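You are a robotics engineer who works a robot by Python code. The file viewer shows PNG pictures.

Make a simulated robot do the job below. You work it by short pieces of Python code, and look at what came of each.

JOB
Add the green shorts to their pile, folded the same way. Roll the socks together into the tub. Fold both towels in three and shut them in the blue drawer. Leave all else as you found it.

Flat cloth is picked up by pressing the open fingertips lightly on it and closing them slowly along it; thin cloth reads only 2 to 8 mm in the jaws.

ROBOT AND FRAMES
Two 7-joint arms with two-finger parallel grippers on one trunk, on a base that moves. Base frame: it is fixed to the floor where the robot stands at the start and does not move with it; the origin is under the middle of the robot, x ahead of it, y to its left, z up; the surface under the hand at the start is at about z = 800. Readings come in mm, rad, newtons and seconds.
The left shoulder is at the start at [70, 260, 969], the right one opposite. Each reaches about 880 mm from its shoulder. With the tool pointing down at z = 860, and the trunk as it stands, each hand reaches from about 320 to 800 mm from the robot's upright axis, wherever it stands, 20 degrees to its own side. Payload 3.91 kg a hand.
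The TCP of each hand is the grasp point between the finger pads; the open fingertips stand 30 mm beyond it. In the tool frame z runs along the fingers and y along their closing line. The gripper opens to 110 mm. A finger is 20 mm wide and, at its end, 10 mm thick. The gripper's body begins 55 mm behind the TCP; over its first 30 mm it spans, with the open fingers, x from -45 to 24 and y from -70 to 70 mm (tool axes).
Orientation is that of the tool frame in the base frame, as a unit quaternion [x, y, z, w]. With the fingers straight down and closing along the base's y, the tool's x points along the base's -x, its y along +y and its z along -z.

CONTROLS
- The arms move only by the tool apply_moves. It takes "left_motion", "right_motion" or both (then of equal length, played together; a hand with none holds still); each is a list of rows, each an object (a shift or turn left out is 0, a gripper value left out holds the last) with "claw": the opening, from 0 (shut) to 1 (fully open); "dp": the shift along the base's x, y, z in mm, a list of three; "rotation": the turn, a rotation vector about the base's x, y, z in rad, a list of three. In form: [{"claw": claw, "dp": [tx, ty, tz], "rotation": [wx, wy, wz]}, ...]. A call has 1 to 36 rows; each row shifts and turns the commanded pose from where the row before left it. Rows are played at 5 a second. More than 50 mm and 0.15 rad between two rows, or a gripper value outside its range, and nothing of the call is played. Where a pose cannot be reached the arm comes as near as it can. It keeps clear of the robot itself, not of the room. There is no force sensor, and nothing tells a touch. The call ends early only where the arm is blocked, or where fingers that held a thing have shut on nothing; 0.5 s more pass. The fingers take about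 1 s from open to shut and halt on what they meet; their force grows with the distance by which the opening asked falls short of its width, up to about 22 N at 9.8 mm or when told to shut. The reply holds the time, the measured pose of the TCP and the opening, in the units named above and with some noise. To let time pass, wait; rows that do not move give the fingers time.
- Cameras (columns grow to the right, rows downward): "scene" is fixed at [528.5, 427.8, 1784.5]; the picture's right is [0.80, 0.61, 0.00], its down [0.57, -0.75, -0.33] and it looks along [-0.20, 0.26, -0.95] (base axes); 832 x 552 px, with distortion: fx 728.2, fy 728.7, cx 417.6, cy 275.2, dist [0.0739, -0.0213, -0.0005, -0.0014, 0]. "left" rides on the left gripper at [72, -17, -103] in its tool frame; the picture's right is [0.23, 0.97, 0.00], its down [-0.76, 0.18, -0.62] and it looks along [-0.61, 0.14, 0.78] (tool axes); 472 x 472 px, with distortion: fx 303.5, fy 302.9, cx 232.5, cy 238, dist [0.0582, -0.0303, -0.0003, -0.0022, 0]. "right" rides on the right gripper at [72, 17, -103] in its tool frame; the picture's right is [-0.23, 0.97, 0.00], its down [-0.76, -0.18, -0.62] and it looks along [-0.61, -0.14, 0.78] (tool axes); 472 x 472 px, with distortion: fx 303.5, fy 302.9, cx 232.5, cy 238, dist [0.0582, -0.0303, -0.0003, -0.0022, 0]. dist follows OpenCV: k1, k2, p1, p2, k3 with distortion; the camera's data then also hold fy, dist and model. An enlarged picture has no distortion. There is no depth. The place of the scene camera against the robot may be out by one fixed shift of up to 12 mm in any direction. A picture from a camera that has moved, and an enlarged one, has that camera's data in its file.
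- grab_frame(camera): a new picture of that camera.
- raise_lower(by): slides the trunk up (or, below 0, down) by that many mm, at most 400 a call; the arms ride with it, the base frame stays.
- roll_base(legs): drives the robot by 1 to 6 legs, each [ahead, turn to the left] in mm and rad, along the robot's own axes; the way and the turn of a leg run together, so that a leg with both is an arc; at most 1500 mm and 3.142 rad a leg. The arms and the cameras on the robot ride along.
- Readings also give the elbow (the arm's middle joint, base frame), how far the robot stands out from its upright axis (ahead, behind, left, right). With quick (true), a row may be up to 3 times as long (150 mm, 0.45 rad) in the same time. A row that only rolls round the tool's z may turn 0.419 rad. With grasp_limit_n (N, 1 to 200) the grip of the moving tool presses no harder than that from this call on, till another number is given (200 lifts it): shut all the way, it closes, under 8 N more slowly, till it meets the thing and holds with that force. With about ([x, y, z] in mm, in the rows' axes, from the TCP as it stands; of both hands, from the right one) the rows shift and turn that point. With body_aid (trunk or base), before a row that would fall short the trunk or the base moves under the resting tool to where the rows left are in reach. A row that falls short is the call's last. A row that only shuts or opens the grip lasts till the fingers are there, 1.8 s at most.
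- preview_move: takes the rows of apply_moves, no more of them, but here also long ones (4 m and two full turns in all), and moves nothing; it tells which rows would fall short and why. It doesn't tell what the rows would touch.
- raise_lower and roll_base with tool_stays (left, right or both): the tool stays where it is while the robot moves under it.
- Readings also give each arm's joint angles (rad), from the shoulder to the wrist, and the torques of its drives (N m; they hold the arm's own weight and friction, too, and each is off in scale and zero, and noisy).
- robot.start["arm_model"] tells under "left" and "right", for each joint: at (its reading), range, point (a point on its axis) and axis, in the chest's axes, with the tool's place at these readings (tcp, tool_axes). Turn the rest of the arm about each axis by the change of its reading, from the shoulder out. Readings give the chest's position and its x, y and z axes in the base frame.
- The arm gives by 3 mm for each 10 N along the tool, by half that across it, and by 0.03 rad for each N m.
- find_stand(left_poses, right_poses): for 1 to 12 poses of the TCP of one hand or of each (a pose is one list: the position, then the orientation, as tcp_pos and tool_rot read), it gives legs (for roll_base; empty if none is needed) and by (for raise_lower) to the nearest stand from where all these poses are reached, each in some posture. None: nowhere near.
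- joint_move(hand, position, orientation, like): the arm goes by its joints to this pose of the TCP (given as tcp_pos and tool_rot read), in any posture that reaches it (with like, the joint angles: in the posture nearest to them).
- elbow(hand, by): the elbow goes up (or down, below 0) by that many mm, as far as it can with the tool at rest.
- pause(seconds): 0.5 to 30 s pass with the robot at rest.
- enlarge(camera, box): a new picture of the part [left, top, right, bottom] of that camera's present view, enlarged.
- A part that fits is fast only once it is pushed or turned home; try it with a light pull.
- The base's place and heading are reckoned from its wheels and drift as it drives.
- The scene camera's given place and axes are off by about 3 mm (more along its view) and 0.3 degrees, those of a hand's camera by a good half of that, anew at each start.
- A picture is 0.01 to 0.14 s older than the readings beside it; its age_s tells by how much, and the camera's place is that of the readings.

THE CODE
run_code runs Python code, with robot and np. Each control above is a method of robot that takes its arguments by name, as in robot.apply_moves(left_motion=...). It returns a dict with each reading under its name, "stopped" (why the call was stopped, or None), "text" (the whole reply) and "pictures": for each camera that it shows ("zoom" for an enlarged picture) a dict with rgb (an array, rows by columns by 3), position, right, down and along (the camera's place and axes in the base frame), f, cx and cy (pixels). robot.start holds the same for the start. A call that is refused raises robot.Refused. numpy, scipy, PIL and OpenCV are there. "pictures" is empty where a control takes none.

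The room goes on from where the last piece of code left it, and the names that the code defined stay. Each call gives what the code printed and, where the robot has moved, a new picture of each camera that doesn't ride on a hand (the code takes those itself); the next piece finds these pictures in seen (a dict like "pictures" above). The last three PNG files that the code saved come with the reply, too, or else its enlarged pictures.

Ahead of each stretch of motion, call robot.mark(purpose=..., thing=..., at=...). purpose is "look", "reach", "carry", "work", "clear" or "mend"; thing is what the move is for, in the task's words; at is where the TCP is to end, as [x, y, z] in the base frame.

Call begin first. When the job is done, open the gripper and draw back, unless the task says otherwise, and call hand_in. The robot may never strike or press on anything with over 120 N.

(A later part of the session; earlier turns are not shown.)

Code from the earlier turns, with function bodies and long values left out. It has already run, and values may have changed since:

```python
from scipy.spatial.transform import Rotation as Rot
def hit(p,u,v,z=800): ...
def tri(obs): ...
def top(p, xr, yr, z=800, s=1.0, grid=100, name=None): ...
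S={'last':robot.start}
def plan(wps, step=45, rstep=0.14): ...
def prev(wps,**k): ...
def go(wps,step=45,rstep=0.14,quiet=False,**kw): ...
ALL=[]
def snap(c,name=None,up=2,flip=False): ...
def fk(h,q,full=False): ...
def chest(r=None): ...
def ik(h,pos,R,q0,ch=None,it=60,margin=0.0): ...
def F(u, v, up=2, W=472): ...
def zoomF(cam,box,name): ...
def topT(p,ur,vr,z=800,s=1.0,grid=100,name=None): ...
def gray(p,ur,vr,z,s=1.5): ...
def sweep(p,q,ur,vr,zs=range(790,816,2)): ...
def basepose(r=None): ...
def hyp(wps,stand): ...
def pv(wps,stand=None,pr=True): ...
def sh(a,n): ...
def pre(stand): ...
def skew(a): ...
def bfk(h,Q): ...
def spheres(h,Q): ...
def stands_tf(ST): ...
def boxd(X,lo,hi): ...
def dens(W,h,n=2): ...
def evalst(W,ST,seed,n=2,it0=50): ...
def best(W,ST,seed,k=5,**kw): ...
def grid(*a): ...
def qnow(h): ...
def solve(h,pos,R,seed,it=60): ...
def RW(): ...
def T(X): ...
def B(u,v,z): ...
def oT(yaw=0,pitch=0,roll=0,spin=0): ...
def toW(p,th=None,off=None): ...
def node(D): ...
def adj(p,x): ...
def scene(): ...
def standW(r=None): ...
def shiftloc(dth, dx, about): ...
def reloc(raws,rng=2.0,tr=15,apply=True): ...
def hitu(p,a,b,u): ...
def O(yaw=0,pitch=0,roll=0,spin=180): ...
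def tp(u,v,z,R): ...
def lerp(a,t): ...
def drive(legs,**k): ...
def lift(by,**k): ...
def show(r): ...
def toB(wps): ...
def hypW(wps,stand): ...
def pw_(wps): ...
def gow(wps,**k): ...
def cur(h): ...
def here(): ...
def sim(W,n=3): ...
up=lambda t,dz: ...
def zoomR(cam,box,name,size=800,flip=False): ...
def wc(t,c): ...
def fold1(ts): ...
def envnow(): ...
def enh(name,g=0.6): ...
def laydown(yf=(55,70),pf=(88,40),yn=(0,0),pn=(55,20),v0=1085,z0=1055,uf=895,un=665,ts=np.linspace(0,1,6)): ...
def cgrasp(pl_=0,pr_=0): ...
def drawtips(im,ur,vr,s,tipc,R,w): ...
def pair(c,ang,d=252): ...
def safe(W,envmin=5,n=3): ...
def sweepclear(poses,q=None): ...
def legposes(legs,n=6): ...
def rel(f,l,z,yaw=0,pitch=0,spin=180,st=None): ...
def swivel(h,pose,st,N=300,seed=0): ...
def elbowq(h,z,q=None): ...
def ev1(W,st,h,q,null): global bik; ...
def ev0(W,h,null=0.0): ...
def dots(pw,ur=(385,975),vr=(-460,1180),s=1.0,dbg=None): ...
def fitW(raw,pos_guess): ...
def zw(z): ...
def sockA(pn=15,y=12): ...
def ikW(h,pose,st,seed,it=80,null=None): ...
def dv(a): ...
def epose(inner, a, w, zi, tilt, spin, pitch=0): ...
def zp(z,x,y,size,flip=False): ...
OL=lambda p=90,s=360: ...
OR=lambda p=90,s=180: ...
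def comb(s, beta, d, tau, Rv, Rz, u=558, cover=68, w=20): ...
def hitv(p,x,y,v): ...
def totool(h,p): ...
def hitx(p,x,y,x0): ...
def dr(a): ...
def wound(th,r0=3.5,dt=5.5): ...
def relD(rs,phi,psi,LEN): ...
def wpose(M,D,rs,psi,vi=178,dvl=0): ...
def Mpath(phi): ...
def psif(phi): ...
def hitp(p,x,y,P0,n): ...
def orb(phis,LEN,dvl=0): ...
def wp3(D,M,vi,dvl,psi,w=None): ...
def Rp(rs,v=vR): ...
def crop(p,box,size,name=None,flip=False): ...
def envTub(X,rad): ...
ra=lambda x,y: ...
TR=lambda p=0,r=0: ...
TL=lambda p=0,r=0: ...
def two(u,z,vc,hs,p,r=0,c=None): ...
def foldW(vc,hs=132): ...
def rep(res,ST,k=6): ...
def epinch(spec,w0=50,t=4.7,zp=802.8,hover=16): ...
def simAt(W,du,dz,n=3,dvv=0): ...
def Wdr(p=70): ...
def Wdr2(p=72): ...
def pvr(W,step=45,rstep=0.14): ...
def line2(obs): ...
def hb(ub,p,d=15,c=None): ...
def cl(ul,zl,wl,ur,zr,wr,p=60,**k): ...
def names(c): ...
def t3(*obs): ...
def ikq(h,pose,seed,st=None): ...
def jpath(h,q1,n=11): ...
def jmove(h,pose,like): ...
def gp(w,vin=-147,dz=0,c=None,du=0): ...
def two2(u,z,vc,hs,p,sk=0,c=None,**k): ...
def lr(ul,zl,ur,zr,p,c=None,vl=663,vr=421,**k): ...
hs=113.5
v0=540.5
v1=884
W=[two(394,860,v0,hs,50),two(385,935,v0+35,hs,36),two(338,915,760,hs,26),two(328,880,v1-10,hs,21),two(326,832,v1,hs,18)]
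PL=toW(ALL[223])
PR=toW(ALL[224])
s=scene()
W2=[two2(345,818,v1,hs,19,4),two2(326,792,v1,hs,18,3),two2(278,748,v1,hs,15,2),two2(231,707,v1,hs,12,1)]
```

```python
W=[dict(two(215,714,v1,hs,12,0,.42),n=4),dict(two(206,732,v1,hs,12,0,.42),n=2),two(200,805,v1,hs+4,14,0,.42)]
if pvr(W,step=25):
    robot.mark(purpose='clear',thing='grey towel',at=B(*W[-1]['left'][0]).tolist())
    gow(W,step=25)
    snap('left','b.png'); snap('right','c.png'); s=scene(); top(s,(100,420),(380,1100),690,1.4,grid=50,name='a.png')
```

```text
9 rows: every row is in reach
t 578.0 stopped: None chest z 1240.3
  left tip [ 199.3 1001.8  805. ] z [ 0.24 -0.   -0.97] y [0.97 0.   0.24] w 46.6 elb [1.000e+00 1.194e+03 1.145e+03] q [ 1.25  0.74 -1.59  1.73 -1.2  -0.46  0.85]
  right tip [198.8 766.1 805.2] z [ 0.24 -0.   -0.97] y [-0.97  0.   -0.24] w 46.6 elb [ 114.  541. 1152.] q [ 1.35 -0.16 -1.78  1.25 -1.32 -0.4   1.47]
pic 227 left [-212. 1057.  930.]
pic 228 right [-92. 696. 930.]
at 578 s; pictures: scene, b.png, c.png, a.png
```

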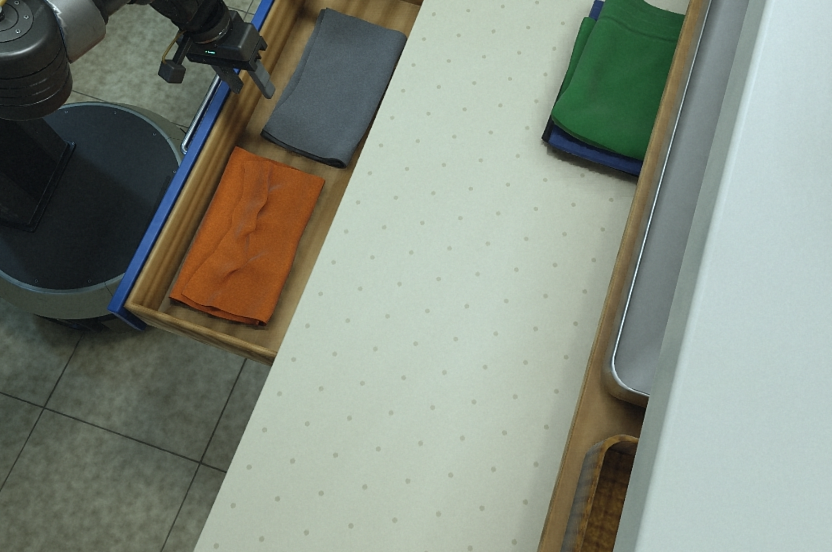

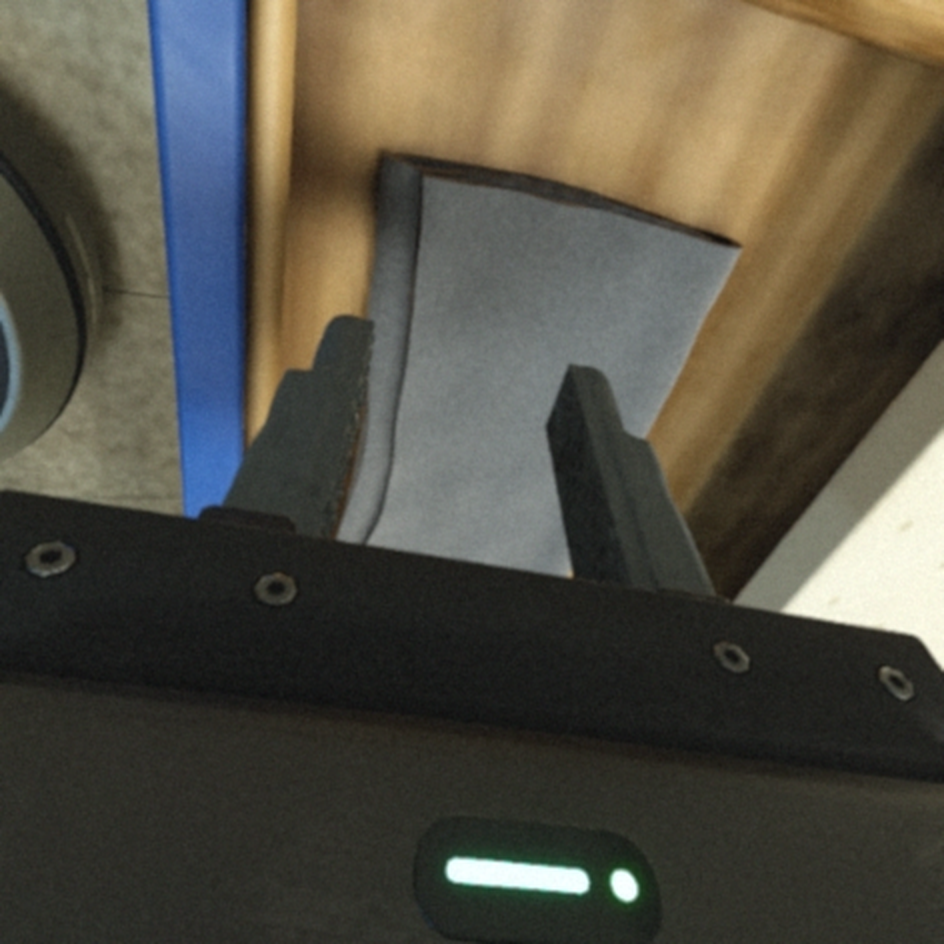

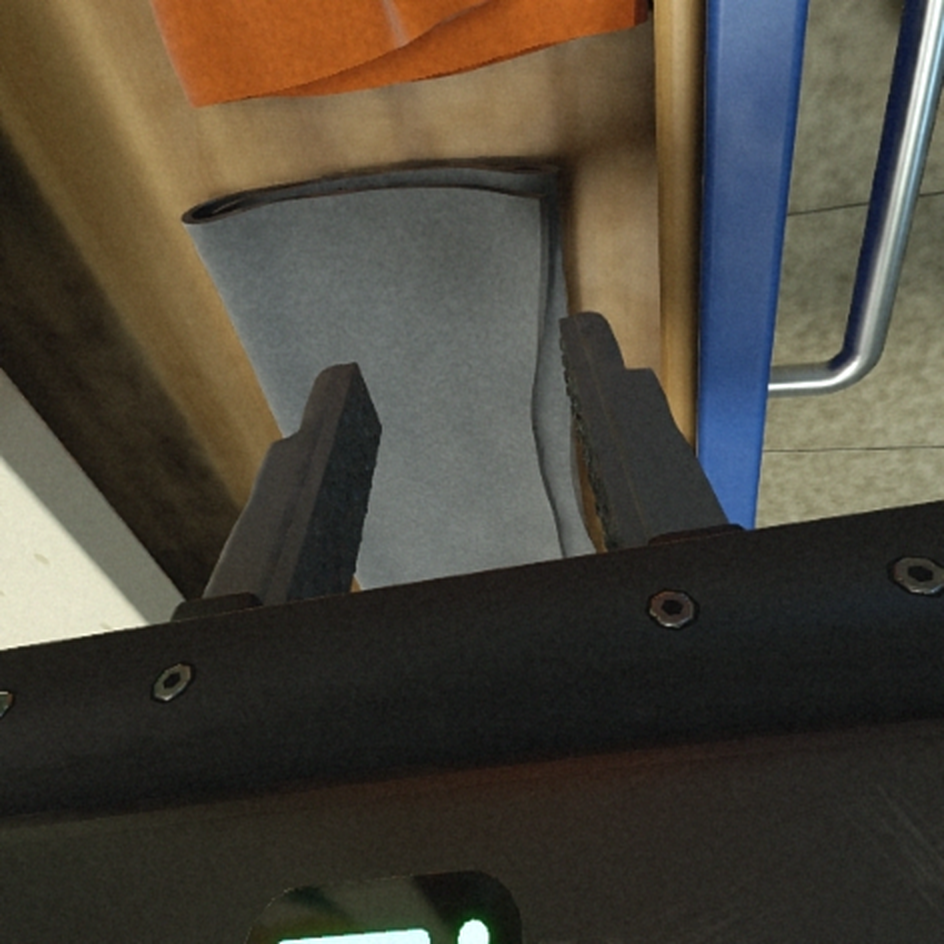

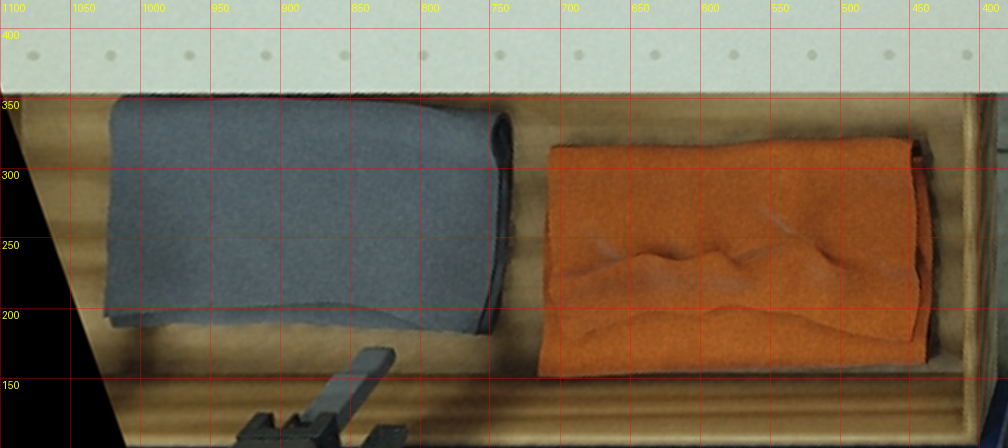

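```python
PR=toW(ALL[228]);print('bar',line2([(PR,917,100),(PR,880,300),(toW(ALL[216]),470,420),(toW(ALL[217]),466,420)]))
def hb2(h,ub,p,d=15,c=None,v=745):
    R=(TL if h=='left' else TR)(p);z=R.as_matrix()[:,2];t=np.array([ub,v-0.009*(ub-91),716.5])+d*z
    return {h:tp(*t,R)+(() if c is None else (c,))}
for h,v in(('right',728),('left',772)):
    Tn=TL if h=='left' else TR
    oth=dict(left=tp(90,1010,890,TL(12))) if h=='right' else dict(right=tp(110,470,890,TR(12)))
    for p0 in (35,45):
        W=[dict({h:tp(110,v+(0 if h=='right' else 100),825,Tn(22))},**oth),{h:tp(55,v,775,Tn(p0-3))},hb2(h,91,p0,-25,v=v),hb2(h,91,p0,v=v),hb2(h,250,55,v=v),hb2(h,389,68,v=v),hb2(h,389,68,-60,v=v),{h:tp(250,v,800,Tn(45))}]
        print(h,p0);sim(W);pvr(W)
```

```text
bar (array([ 89.4, 721.6]), array([-0.4,  0.3, -0.3,  0.3]))
right 35
arms [119.0, 147.0, 158.0, 145.0, 149.0, 215.0, 251.0, 240.0, 255.0]
left err [0.0, 0.0, 0.0, 0.0, 0.0, 0.0, 0.0, 0.0, 0.0] env [190.0, 325.0, 325.0, 325.0, 325.0, 325.0, 325.0, 325.0, 325.0] min [190.] q end [ 1.76  0.83 -2.13  2.29 -1.12 -0.37  1.32]
right err [0.0, 0.0, 15.0, 0.0, 0.0, 0.0, 3.0, 67.0, 323.0] env [190.0, 291.0, 335.0, 320.0, 295.0, 167.0, 47.0, 96.0, 110.0] min [47.] q end [ 0.59 -0.4  -1.54  0.03  0.89 -0.63 -0.53]
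21 rows: right hand would fall short: row 6 (row 6: joint 2, 5 at its end (1 is at the shoulder); short by 11.0 mm and 0.035 rad; another posture of the arm reaches the last pose; with body_aid the robot looks for a place from which the rows are in reach)
right 45
arms [119.0, 147.0, 162.0, 155.0, 149.0, 212.0, 251.0, 240.0, 255.0]
left err [0.0, 0.0, 0.0, 0.0, 0.0, 0.0, 0.0, 0.0, 0.0] env [190.0, 325.0, 325.0, 325.0, 325.0, 325.0, 325.0, 325.0, 325.0] min [190.] q end [ 1.76  0.83 -2.13  2.29 -1.12 -0.37  1.32]
right err [0.0, 0.0, 65.0, 45.0, 5.0, 0.0, 3.0, 67.0, 323.0] env [190.0, 291.0, 324.0, 317.0, 309.0, 167.0, 47.0, 96.0, 110.0] min [47.] q end [ 0.59 -0.4  -1.54  0.03  0.89 -0.63 -0.53]
23 rows: right hand would fall short: row 6, 7 (row 6: joint 2, 5 at its end (1 is at the shoulder); short by 11.0 mm and 0.052 rad; another posture of the arm reaches the last pose; with body_aid the robot looks for a place from which the rows are in reach)
left 35
arms [119.0, 276.0, 168.0, 161.0, 182.0, 231.0, 258.0, 236.0, 199.0]
left err [0.0, 0.0, 0.0, 0.0, 0.0, 0.0, 0.0, 0.0, 0.0] env [190.0, 291.0, 343.0, 320.0, 295.0, 167.0, 45.0, 115.0, 189.0] min [45.] q end [ 0.71  0.34 -1.3   1.75 -0.15 -1.36 -0.15]
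right err [0.0, 0.0, 0.0, 0.0, 0.0, 0.0, 0.0, 0.0, 0.0] env [190.0, 309.0, 309.0, 309.0, 309.0, 309.0, 309.0, 309.0, 309.0] min [190.] q end [ 1.79  0.53 -2.18  2.34 -1.11 -0.4   1.76]
26 rows: every row is in reach
left 45
arms [119.0, 276.0, 189.0, 172.0, 166.0, 231.0, 258.0, 236.0, 199.0]
left err [0.0, 0.0, 89.0, 127.0, 0.0, 0.0, 0.0, 0.0, 0.0] env [190.0, 291.0, 349.0, 339.0, 311.0, 167.0, 45.0, 115.0, 189.0] min [45.] q end [ 0.72  0.34 -1.31  1.75 -0.16 -1.36 -0.13]
right err [0.0, 0.0, 0.0, 0.0, 0.0, 0.0, 0.0, 0.0, 0.0] env [190.0, 309.0, 309.0, 309.0, 309.0, 309.0, 309.0, 309.0, 309.0] min [190.] q end [ 1.79  0.53 -2.18  2.34 -1.11 -0.4   1.76]
27 rows: left hand would fall short: row 11 (row 11: joint 3, 5 at its end (1 is at the shoulder); short by 37.0 mm and 0.105 rad; the last pose is in reach with the trunk moved by 150.0 mm; with body_aid the robot looks for a place from which the rows are in reach)
at 578 s; pictures: scene
```

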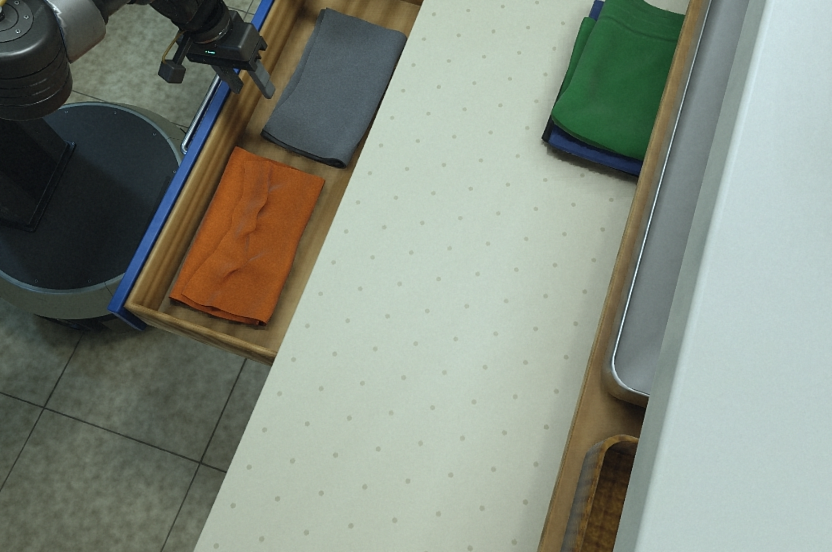

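```python
h='left';v=772
W=[dict(left=tp(105,872,828,TL(22))+(.36,),right=tp(110,470,890,TR(12))+(.6,)),dict(left=tp(52,v,782,TL(32))+(.3,)),hb2(h,90.5,35,-22,.3,v)]
Wg=[hb2(h,90.5,35,15,.3,v),hb2(h,90.5,35,15,0,v)]
if pvr(W+Wg+[hb2(h,250,55,v=v),hb2(h,389,68,v=v)]):
    robot.mark(purpose='reach',thing='blue drawer handle',at=B(*Wg[-1]['left'][0]).tolist())
    gow(W,step=40);a=snap('left','b.png')
```

```text
23 rows: every row is in reach
t 581.9 stopped: None chest z 1239.8
  left tip [ 77.7 771.8 733.6] z [ 0.57 -0.   -0.82] y [ 0.82 -0.    0.57] w 34.6 elb [  82.  866. 1121.] q [ 1.31 -0.22 -2.44  1.92 -1.34 -1.02  2.35]
  right tip [108.8 470.4 890. ] z [ 0.21 -0.   -0.98] y [-0.98 -0.   -0.21] w 65.5 elb [ 103.  262. 1271.] q [ 1.71  0.58 -2.05  2.35 -1.24 -0.4   1.78]
pic 229 left [-293.  787.  833.]
at 582 s; pictures: scene, b.png
```

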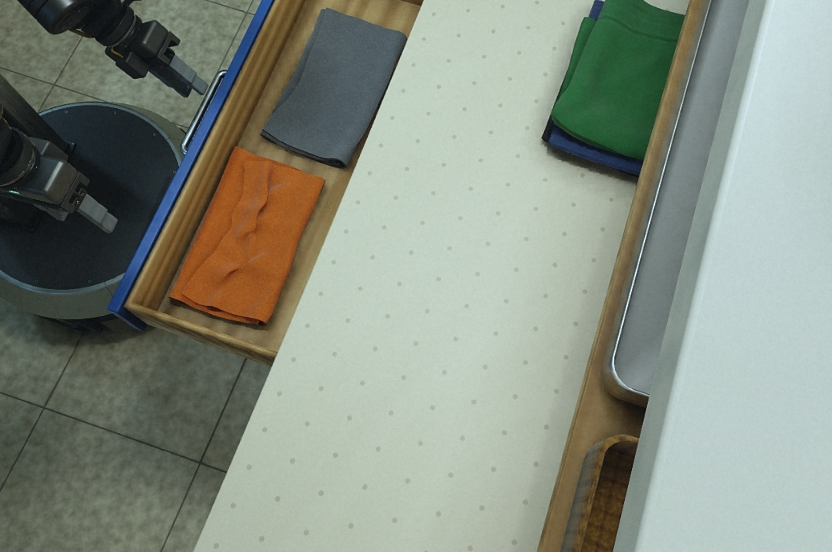

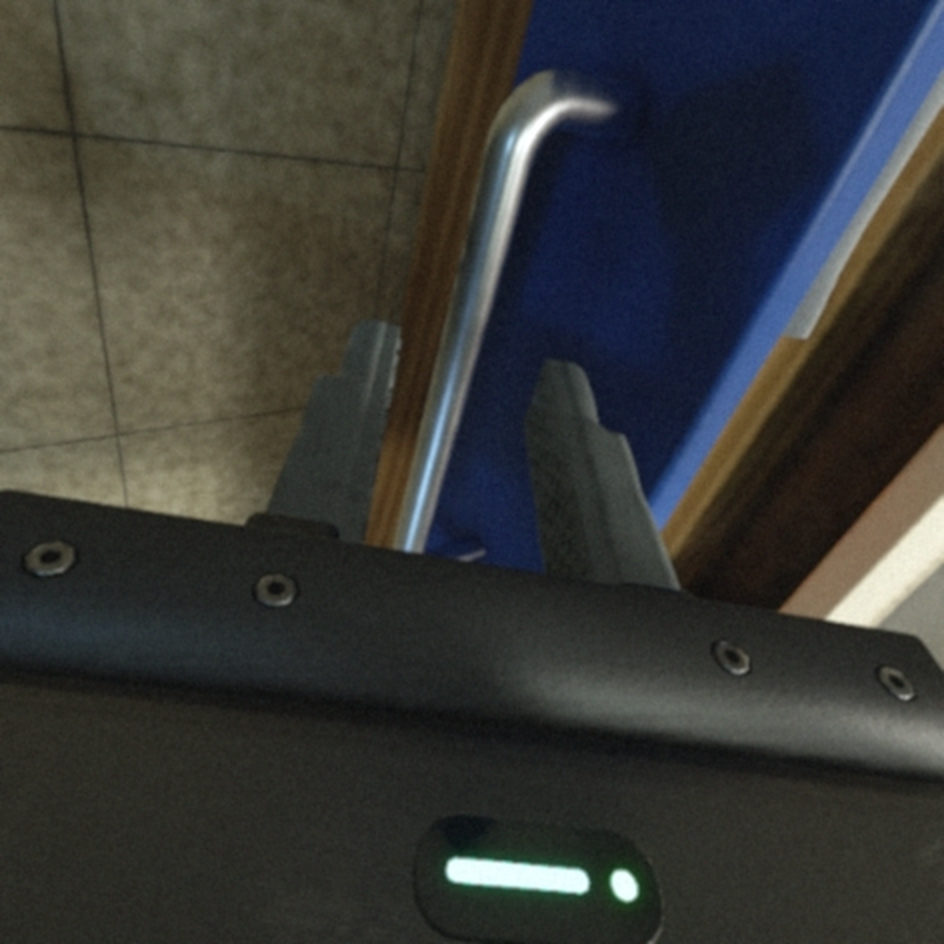

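```python
PL=toW(ALL[229]);print([hit(PL,x/2,y/2,716).round(1) for x,y in((492,220),(455,370),(415,540))])
Wp=[hb2(h,105,36,v=v),hb2(h,250,55,v=v),hb2(h,368,67,v=v),dict(hb2(h,389,68,v=v),n=4)]
gow(Wg,step=20)
if S['ok'] and S['last']['left_grip_width']>7 and pvr(Wp,step=22):
    robot.mark(purpose='work',thing='blue drawer',at=B(*Wp[-1]['left'][0]).tolist())
    gow(Wp,step=22);print('commanded tip',(Wp[-1]['left'][0]+30*Wp[-1]['left'][1].as_matrix()[:,2]).round(1))
a=snap('left','b.png')
```

```text
[array([ 89.9, 802.7, 716. ]), array([ 89.9, 761.1, 716. ]), array([ 91.1, 691. , 716. ])]
t 583.3 stopped: None chest z 1239.2
  left tip [ 98.8 771.9 703.7] z [ 0.57  0.   -0.82] y [0.82 0.   0.57] w 11.8 elb [  80.  913. 1095.] q [ 1.23 -0.09 -2.36  1.79 -1.14 -1.07  1.97]
  right tip [108.6 470.4 890.1] z [ 0.21 -0.   -0.98] y [-0.98 -0.   -0.21] w 65.5 elb [ 103.  262. 1271.] q [ 1.71  0.58 -2.05  2.35 -1.24 -0.4   1.78]
18 rows: every row is in reach
t 587.3 stopped: None chest z 1240.4
  left tip [401.2 769.3 709.6] z [ 0.92 -0.   -0.38] y [ 0.38 -0.    0.92] w 11.8 elb [  33.  914. 1014.] q [ 0.98 -0.07 -2.28  0.66  0.2  -0.79  0.54]
  right tip [108.9 470.4 890. ] z [ 0.21 -0.   -0.98] y [-0.98 -0.   -0.21] w 65.5 elb [ 104.  262. 1271.] q [ 1.7   0.58 -2.05  2.35 -1.24 -0.41  1.77]
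commanded tip [402.9 769.3 710.9]
pic 230 left [-23. 876. 745.]
at 587 s; pictures: scene, b.png
```

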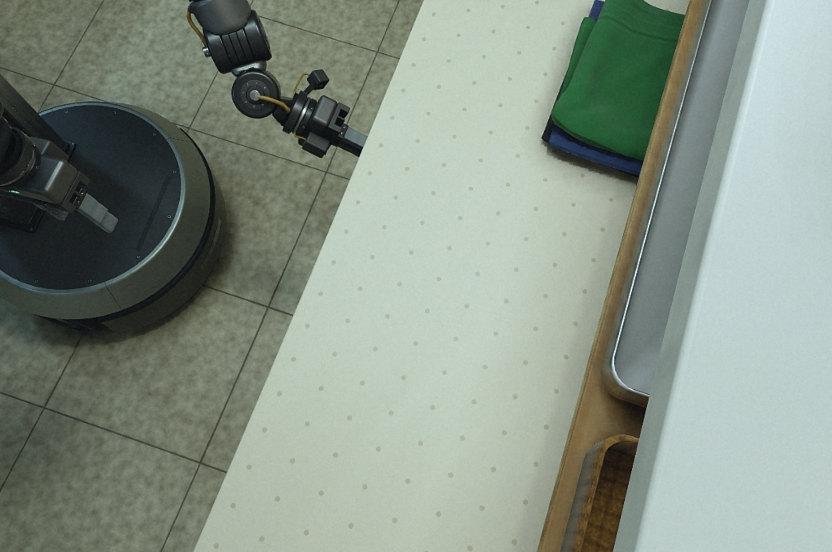

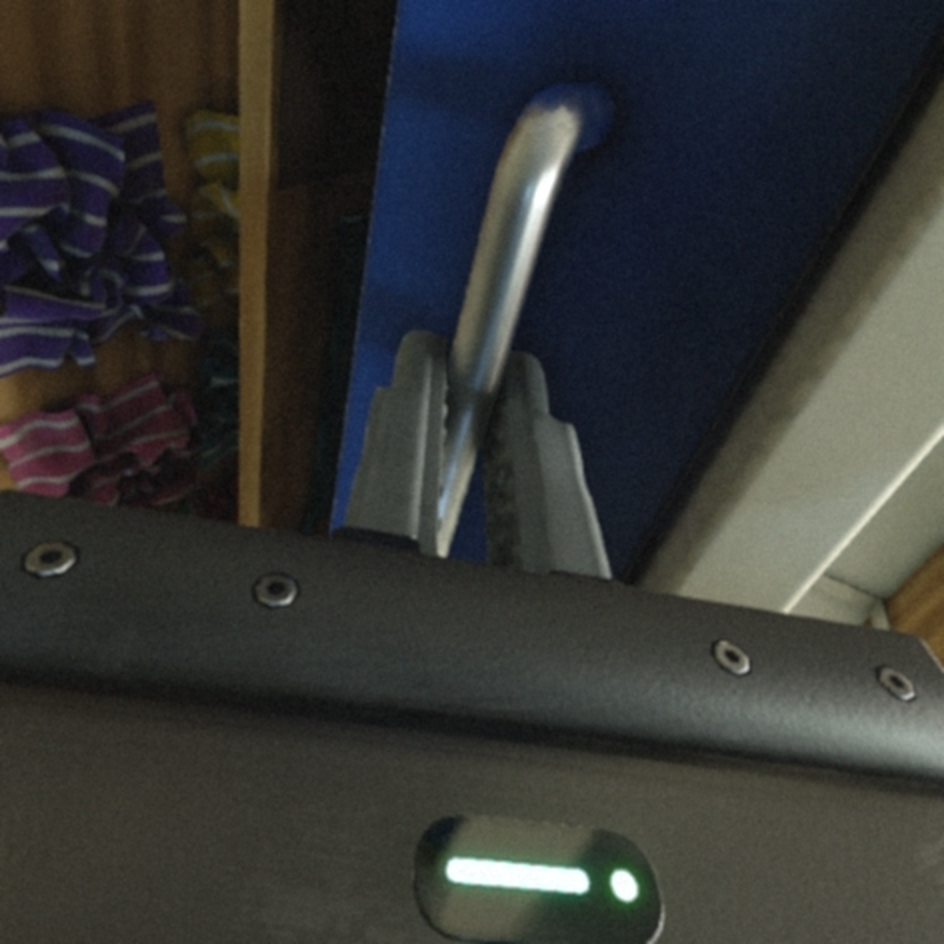

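```python
gow([hb2(h,393,68,v=v)]);print('commanded',(cur('left')[0]+30*cur('left')[1].as_matrix()[:,2]).round(1))
a=snap('left','b.png')
P1=toW(ALL[230]);P2=toW(ALL[231]);print(P1['position'].round(1),P2['position'].round(1))
print('bar',hit(P2,510/2,260/2,716).round(1),'table edge',hit(P2,944/2,428/2,800).round(1))
```

```text
t 587.8 stopped: None chest z 1240.5
  left tip [403.7 769.3 709.6] z [ 0.92 -0.   -0.38] y [ 0.38 -0.    0.92] w 11.8 elb [  31.  910. 1012.] q [ 0.97 -0.08 -2.28  0.63  0.2  -0.77  0.55]
  right tip [108.3 470.4 890.4] z [ 0.21  0.   -0.98] y [-0.98 -0.   -0.21] w 65.5 elb [ 103.  262. 1271.] q [ 1.7   0.58 -2.05  2.35 -1.24 -0.41  1.77]
commanded [406.9 769.3 710.9]
pic 231 left [-21. 876. 745.]
[272.1 841.4 744.8] [274.4 841.4 744.8]
bar [391.1 803.4 716. ] table edge [396.6 800.1 800. ]
at 588 s; pictures: scene, b.png
```

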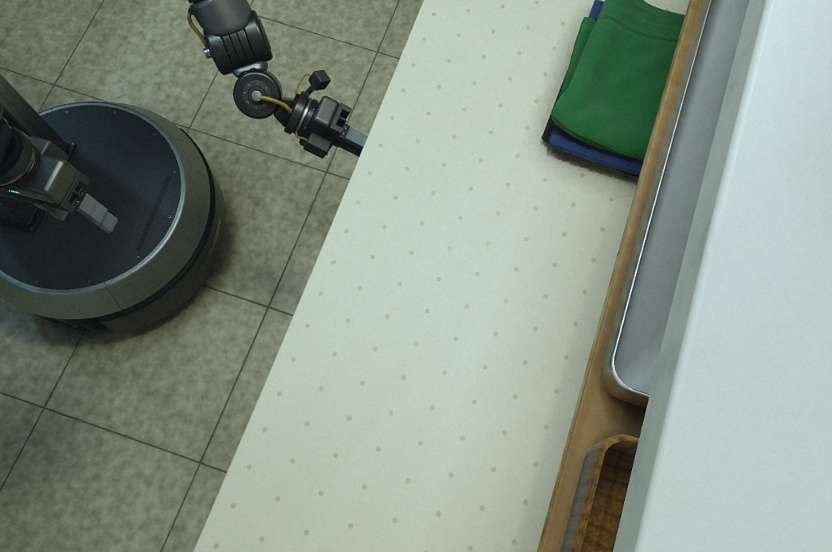

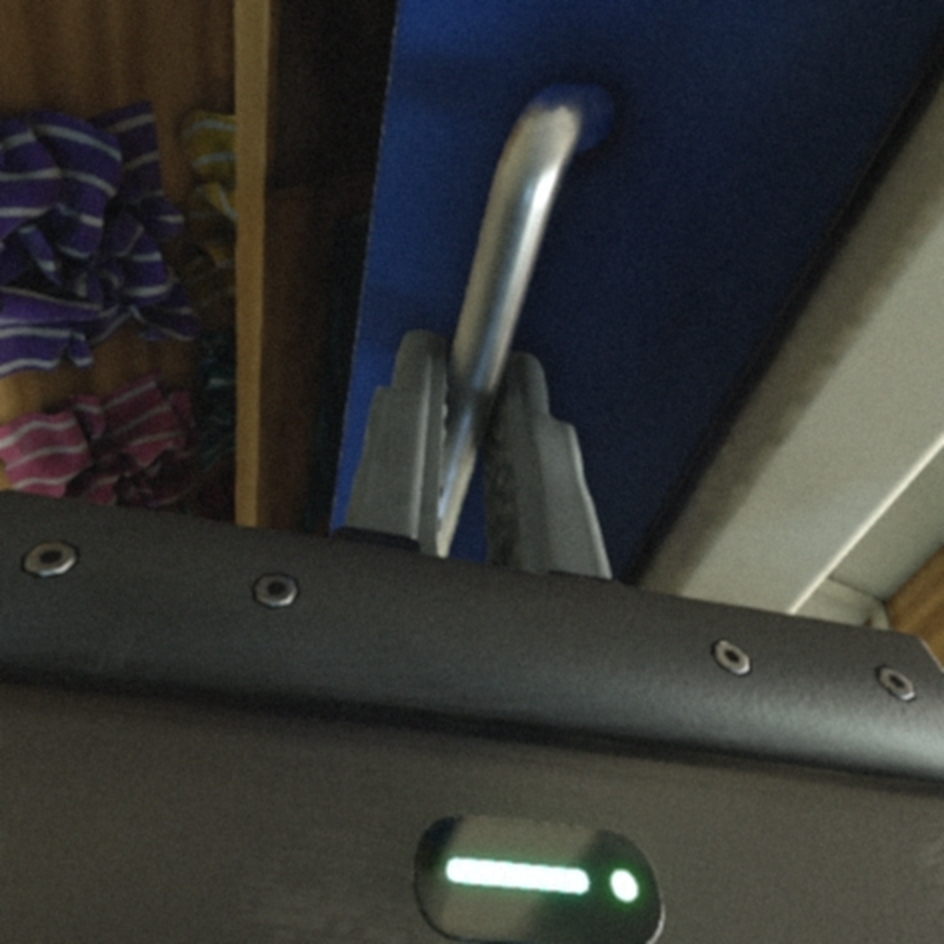

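```python
def tipu(): 
    r=S['last'];R=RW()*Rot.from_quat(r['left_tool_rot']);return (T(np.array(r['left_tcp_pos']))+30*R.as_matrix()[:,2])[0]
u0=tipu();gow([hb2(h,396,68,v=v)]);u1=tipu();print(u0,u1)
if u1-u0<1.3:
    W=[dict(hb2(h,393,68,15,.3,v),n=3),hb2(h,391,68,-45,.36,v),dict(left=tp(275,790,765,TL(58))+(.8,)),dict(left=tp(215,850,850,TL(42))+(1.,),right=tp(108,470,890,TR(12))+(1.,))]
    sim(W)
    if pvr(W,step=30):
        robot.mark(purpose='clear',thing='blue drawer',at=B(*W[-1]['left'][0]).tolist())
        gow(W[:2],step=25,quiet=True);a=snap('left','a.png');gow(W[2:],step=35);b=snap('left','b.png')
```

```text
t 588.6 stopped: None chest z 1240.0
  left tip [403.9 769.2 709.6] z [ 0.93 -0.   -0.38] y [0.38 0.   0.93] w 11.8 elb [  26.  909. 1006.] q [ 0.95 -0.08 -2.23  0.61  0.24 -0.75  0.47]
  right tip [107.6 470.7 890.7] z [ 0.21 -0.   -0.98] y [-0.98 -0.   -0.21] w 65.5 elb [ 103.  262. 1271.] q [ 1.71  0.58 -2.05  2.35 -1.24 -0.4   1.77]
403.7172729686569 403.86695538970935
arms [259.0, 259.0, 239.0, 231.0, 274.0]
left err [0.0, 0.0, 0.0, 0.0, 0.0] env [38.0, 41.0, 99.0, 167.0, 243.0] min [38.] q end [ 0.32  0.33 -0.67  2.05 -0.22 -1.5  -0.66]
right err [0.0, 0.0, 0.0, 0.0, 0.0] env [309.0, 309.0, 309.0, 309.0, 311.0] min [309.] q end [ 1.79  0.53 -2.19  2.34 -1.11 -0.4   1.77]
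14 rows: every row is in reach
pic 232 left [-74. 858. 767.]
t 593.3 stopped: None chest z 1239.5
  left tip [213.7 849.6 848.8] z [ 0.67 -0.   -0.74] y [ 0.74 -0.    0.67] w 110.0 elb [-129. 1026.  897.] q [ 0.33  0.23 -0.45  2.01 -0.93 -1.51 -0.18]
  right tip [106.8 470.1 889.8] z [ 0.21 -0.   -0.98] y [-0.98 -0.   -0.21] w 109.8 elb [ 103.  262. 1270.] q [ 1.71  0.58 -2.05  2.35 -1.24 -0.41  1.78]
pic 233 left [-200.  900.  936.]
at 593 s; pictures: scene, a.png, b.png
```

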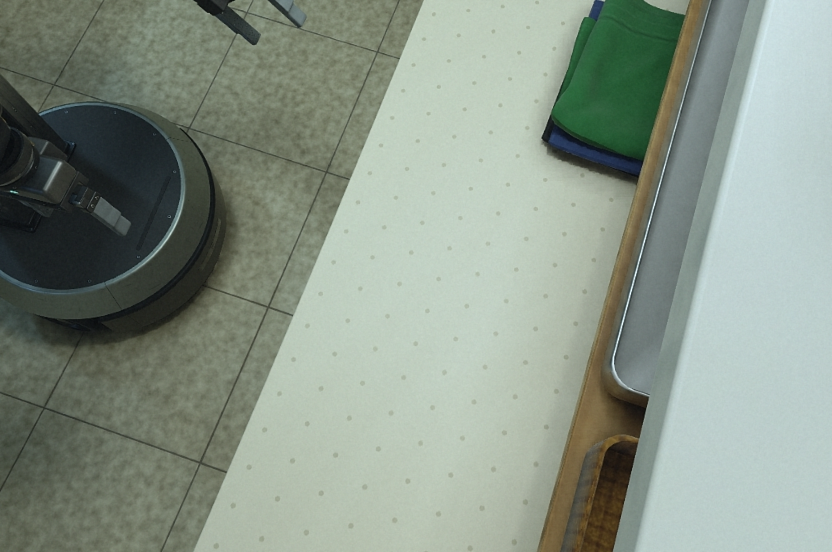

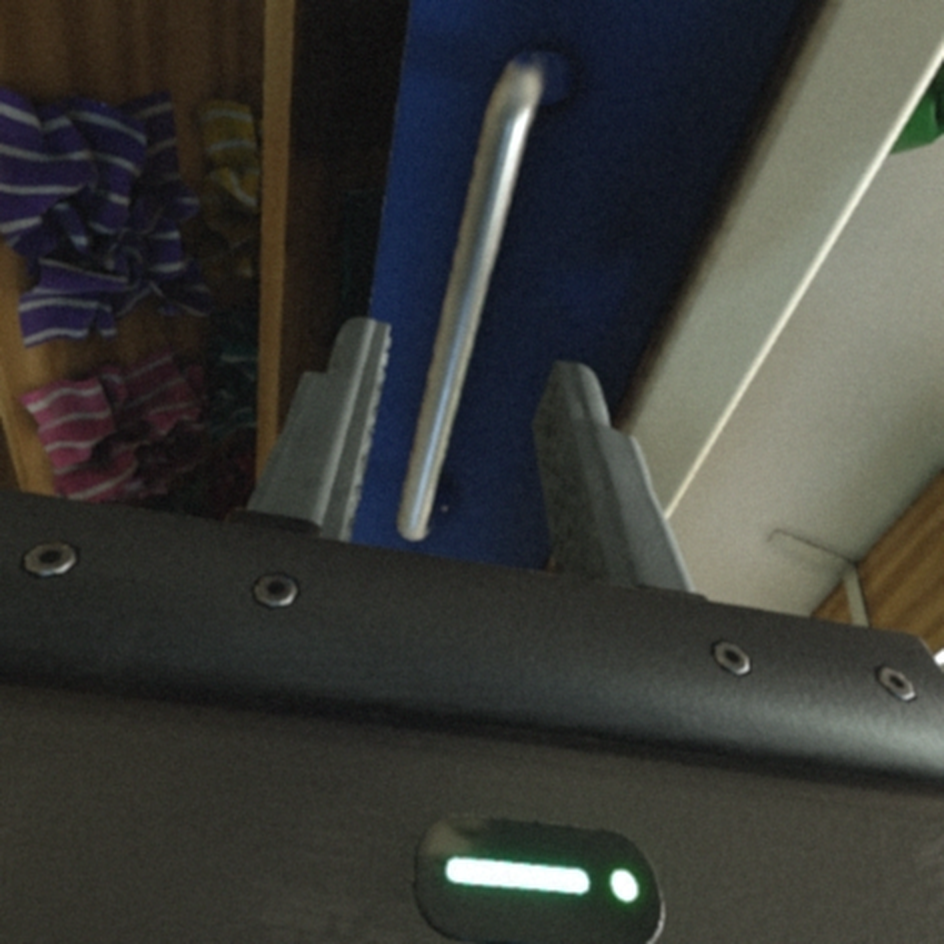

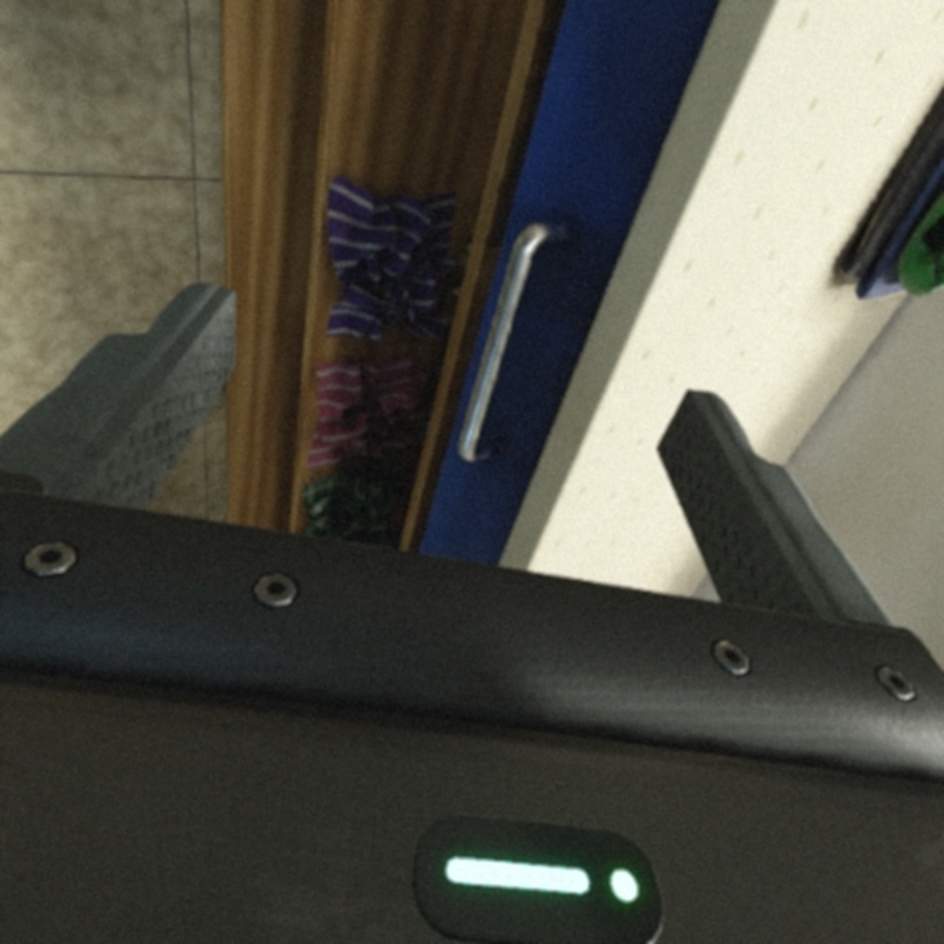

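```python
P1=toW(ALL[232]);P2=toW(ALL[233])
print('bar',line2([(P1,492,200),(P1,455,350),(P1,420,500),(P2,515,280),(P2,492,360),(P2,471,435)]))
print('table top edge',line2([(P1,944,55),(P1,668,513),(P2,775,0),(P2,528,568)]))
z=zoomR('scene',[500,0,832,220],'a.png',1000)
```

```text
bar (array([388. , 717.6]), array([-0. ,  0.3, -0.2,  0.1,  0.1, -0.2]))
table top edge (array([386.8, 799.1]), array([-0.3,  0.3, -0.1,  0.1]))
at 593 s; pictures: a.png
```

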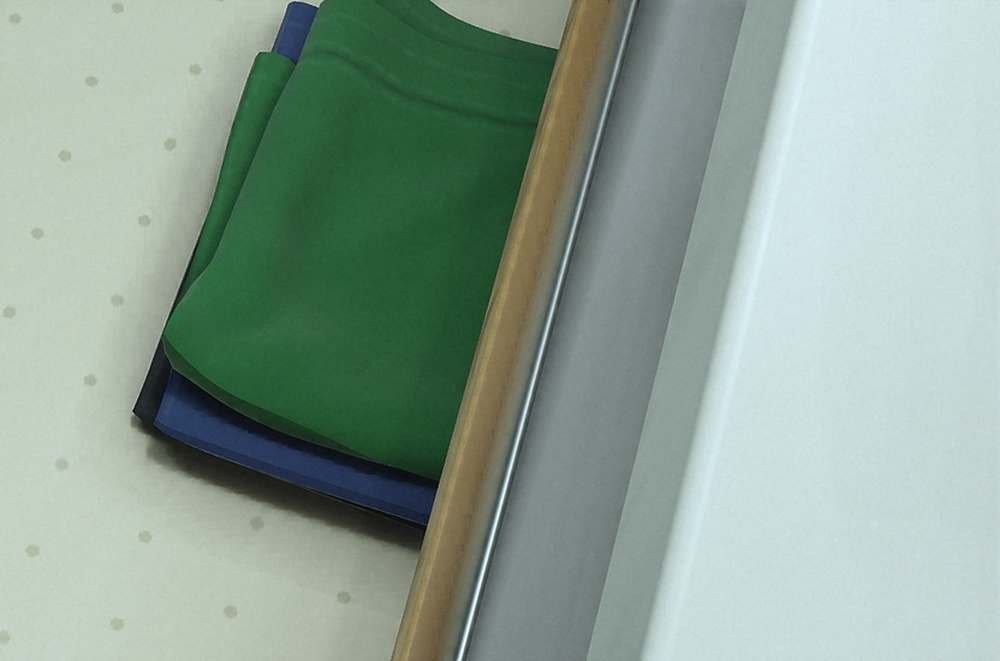

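Request:
hand_in()

```text
Handed in.
```

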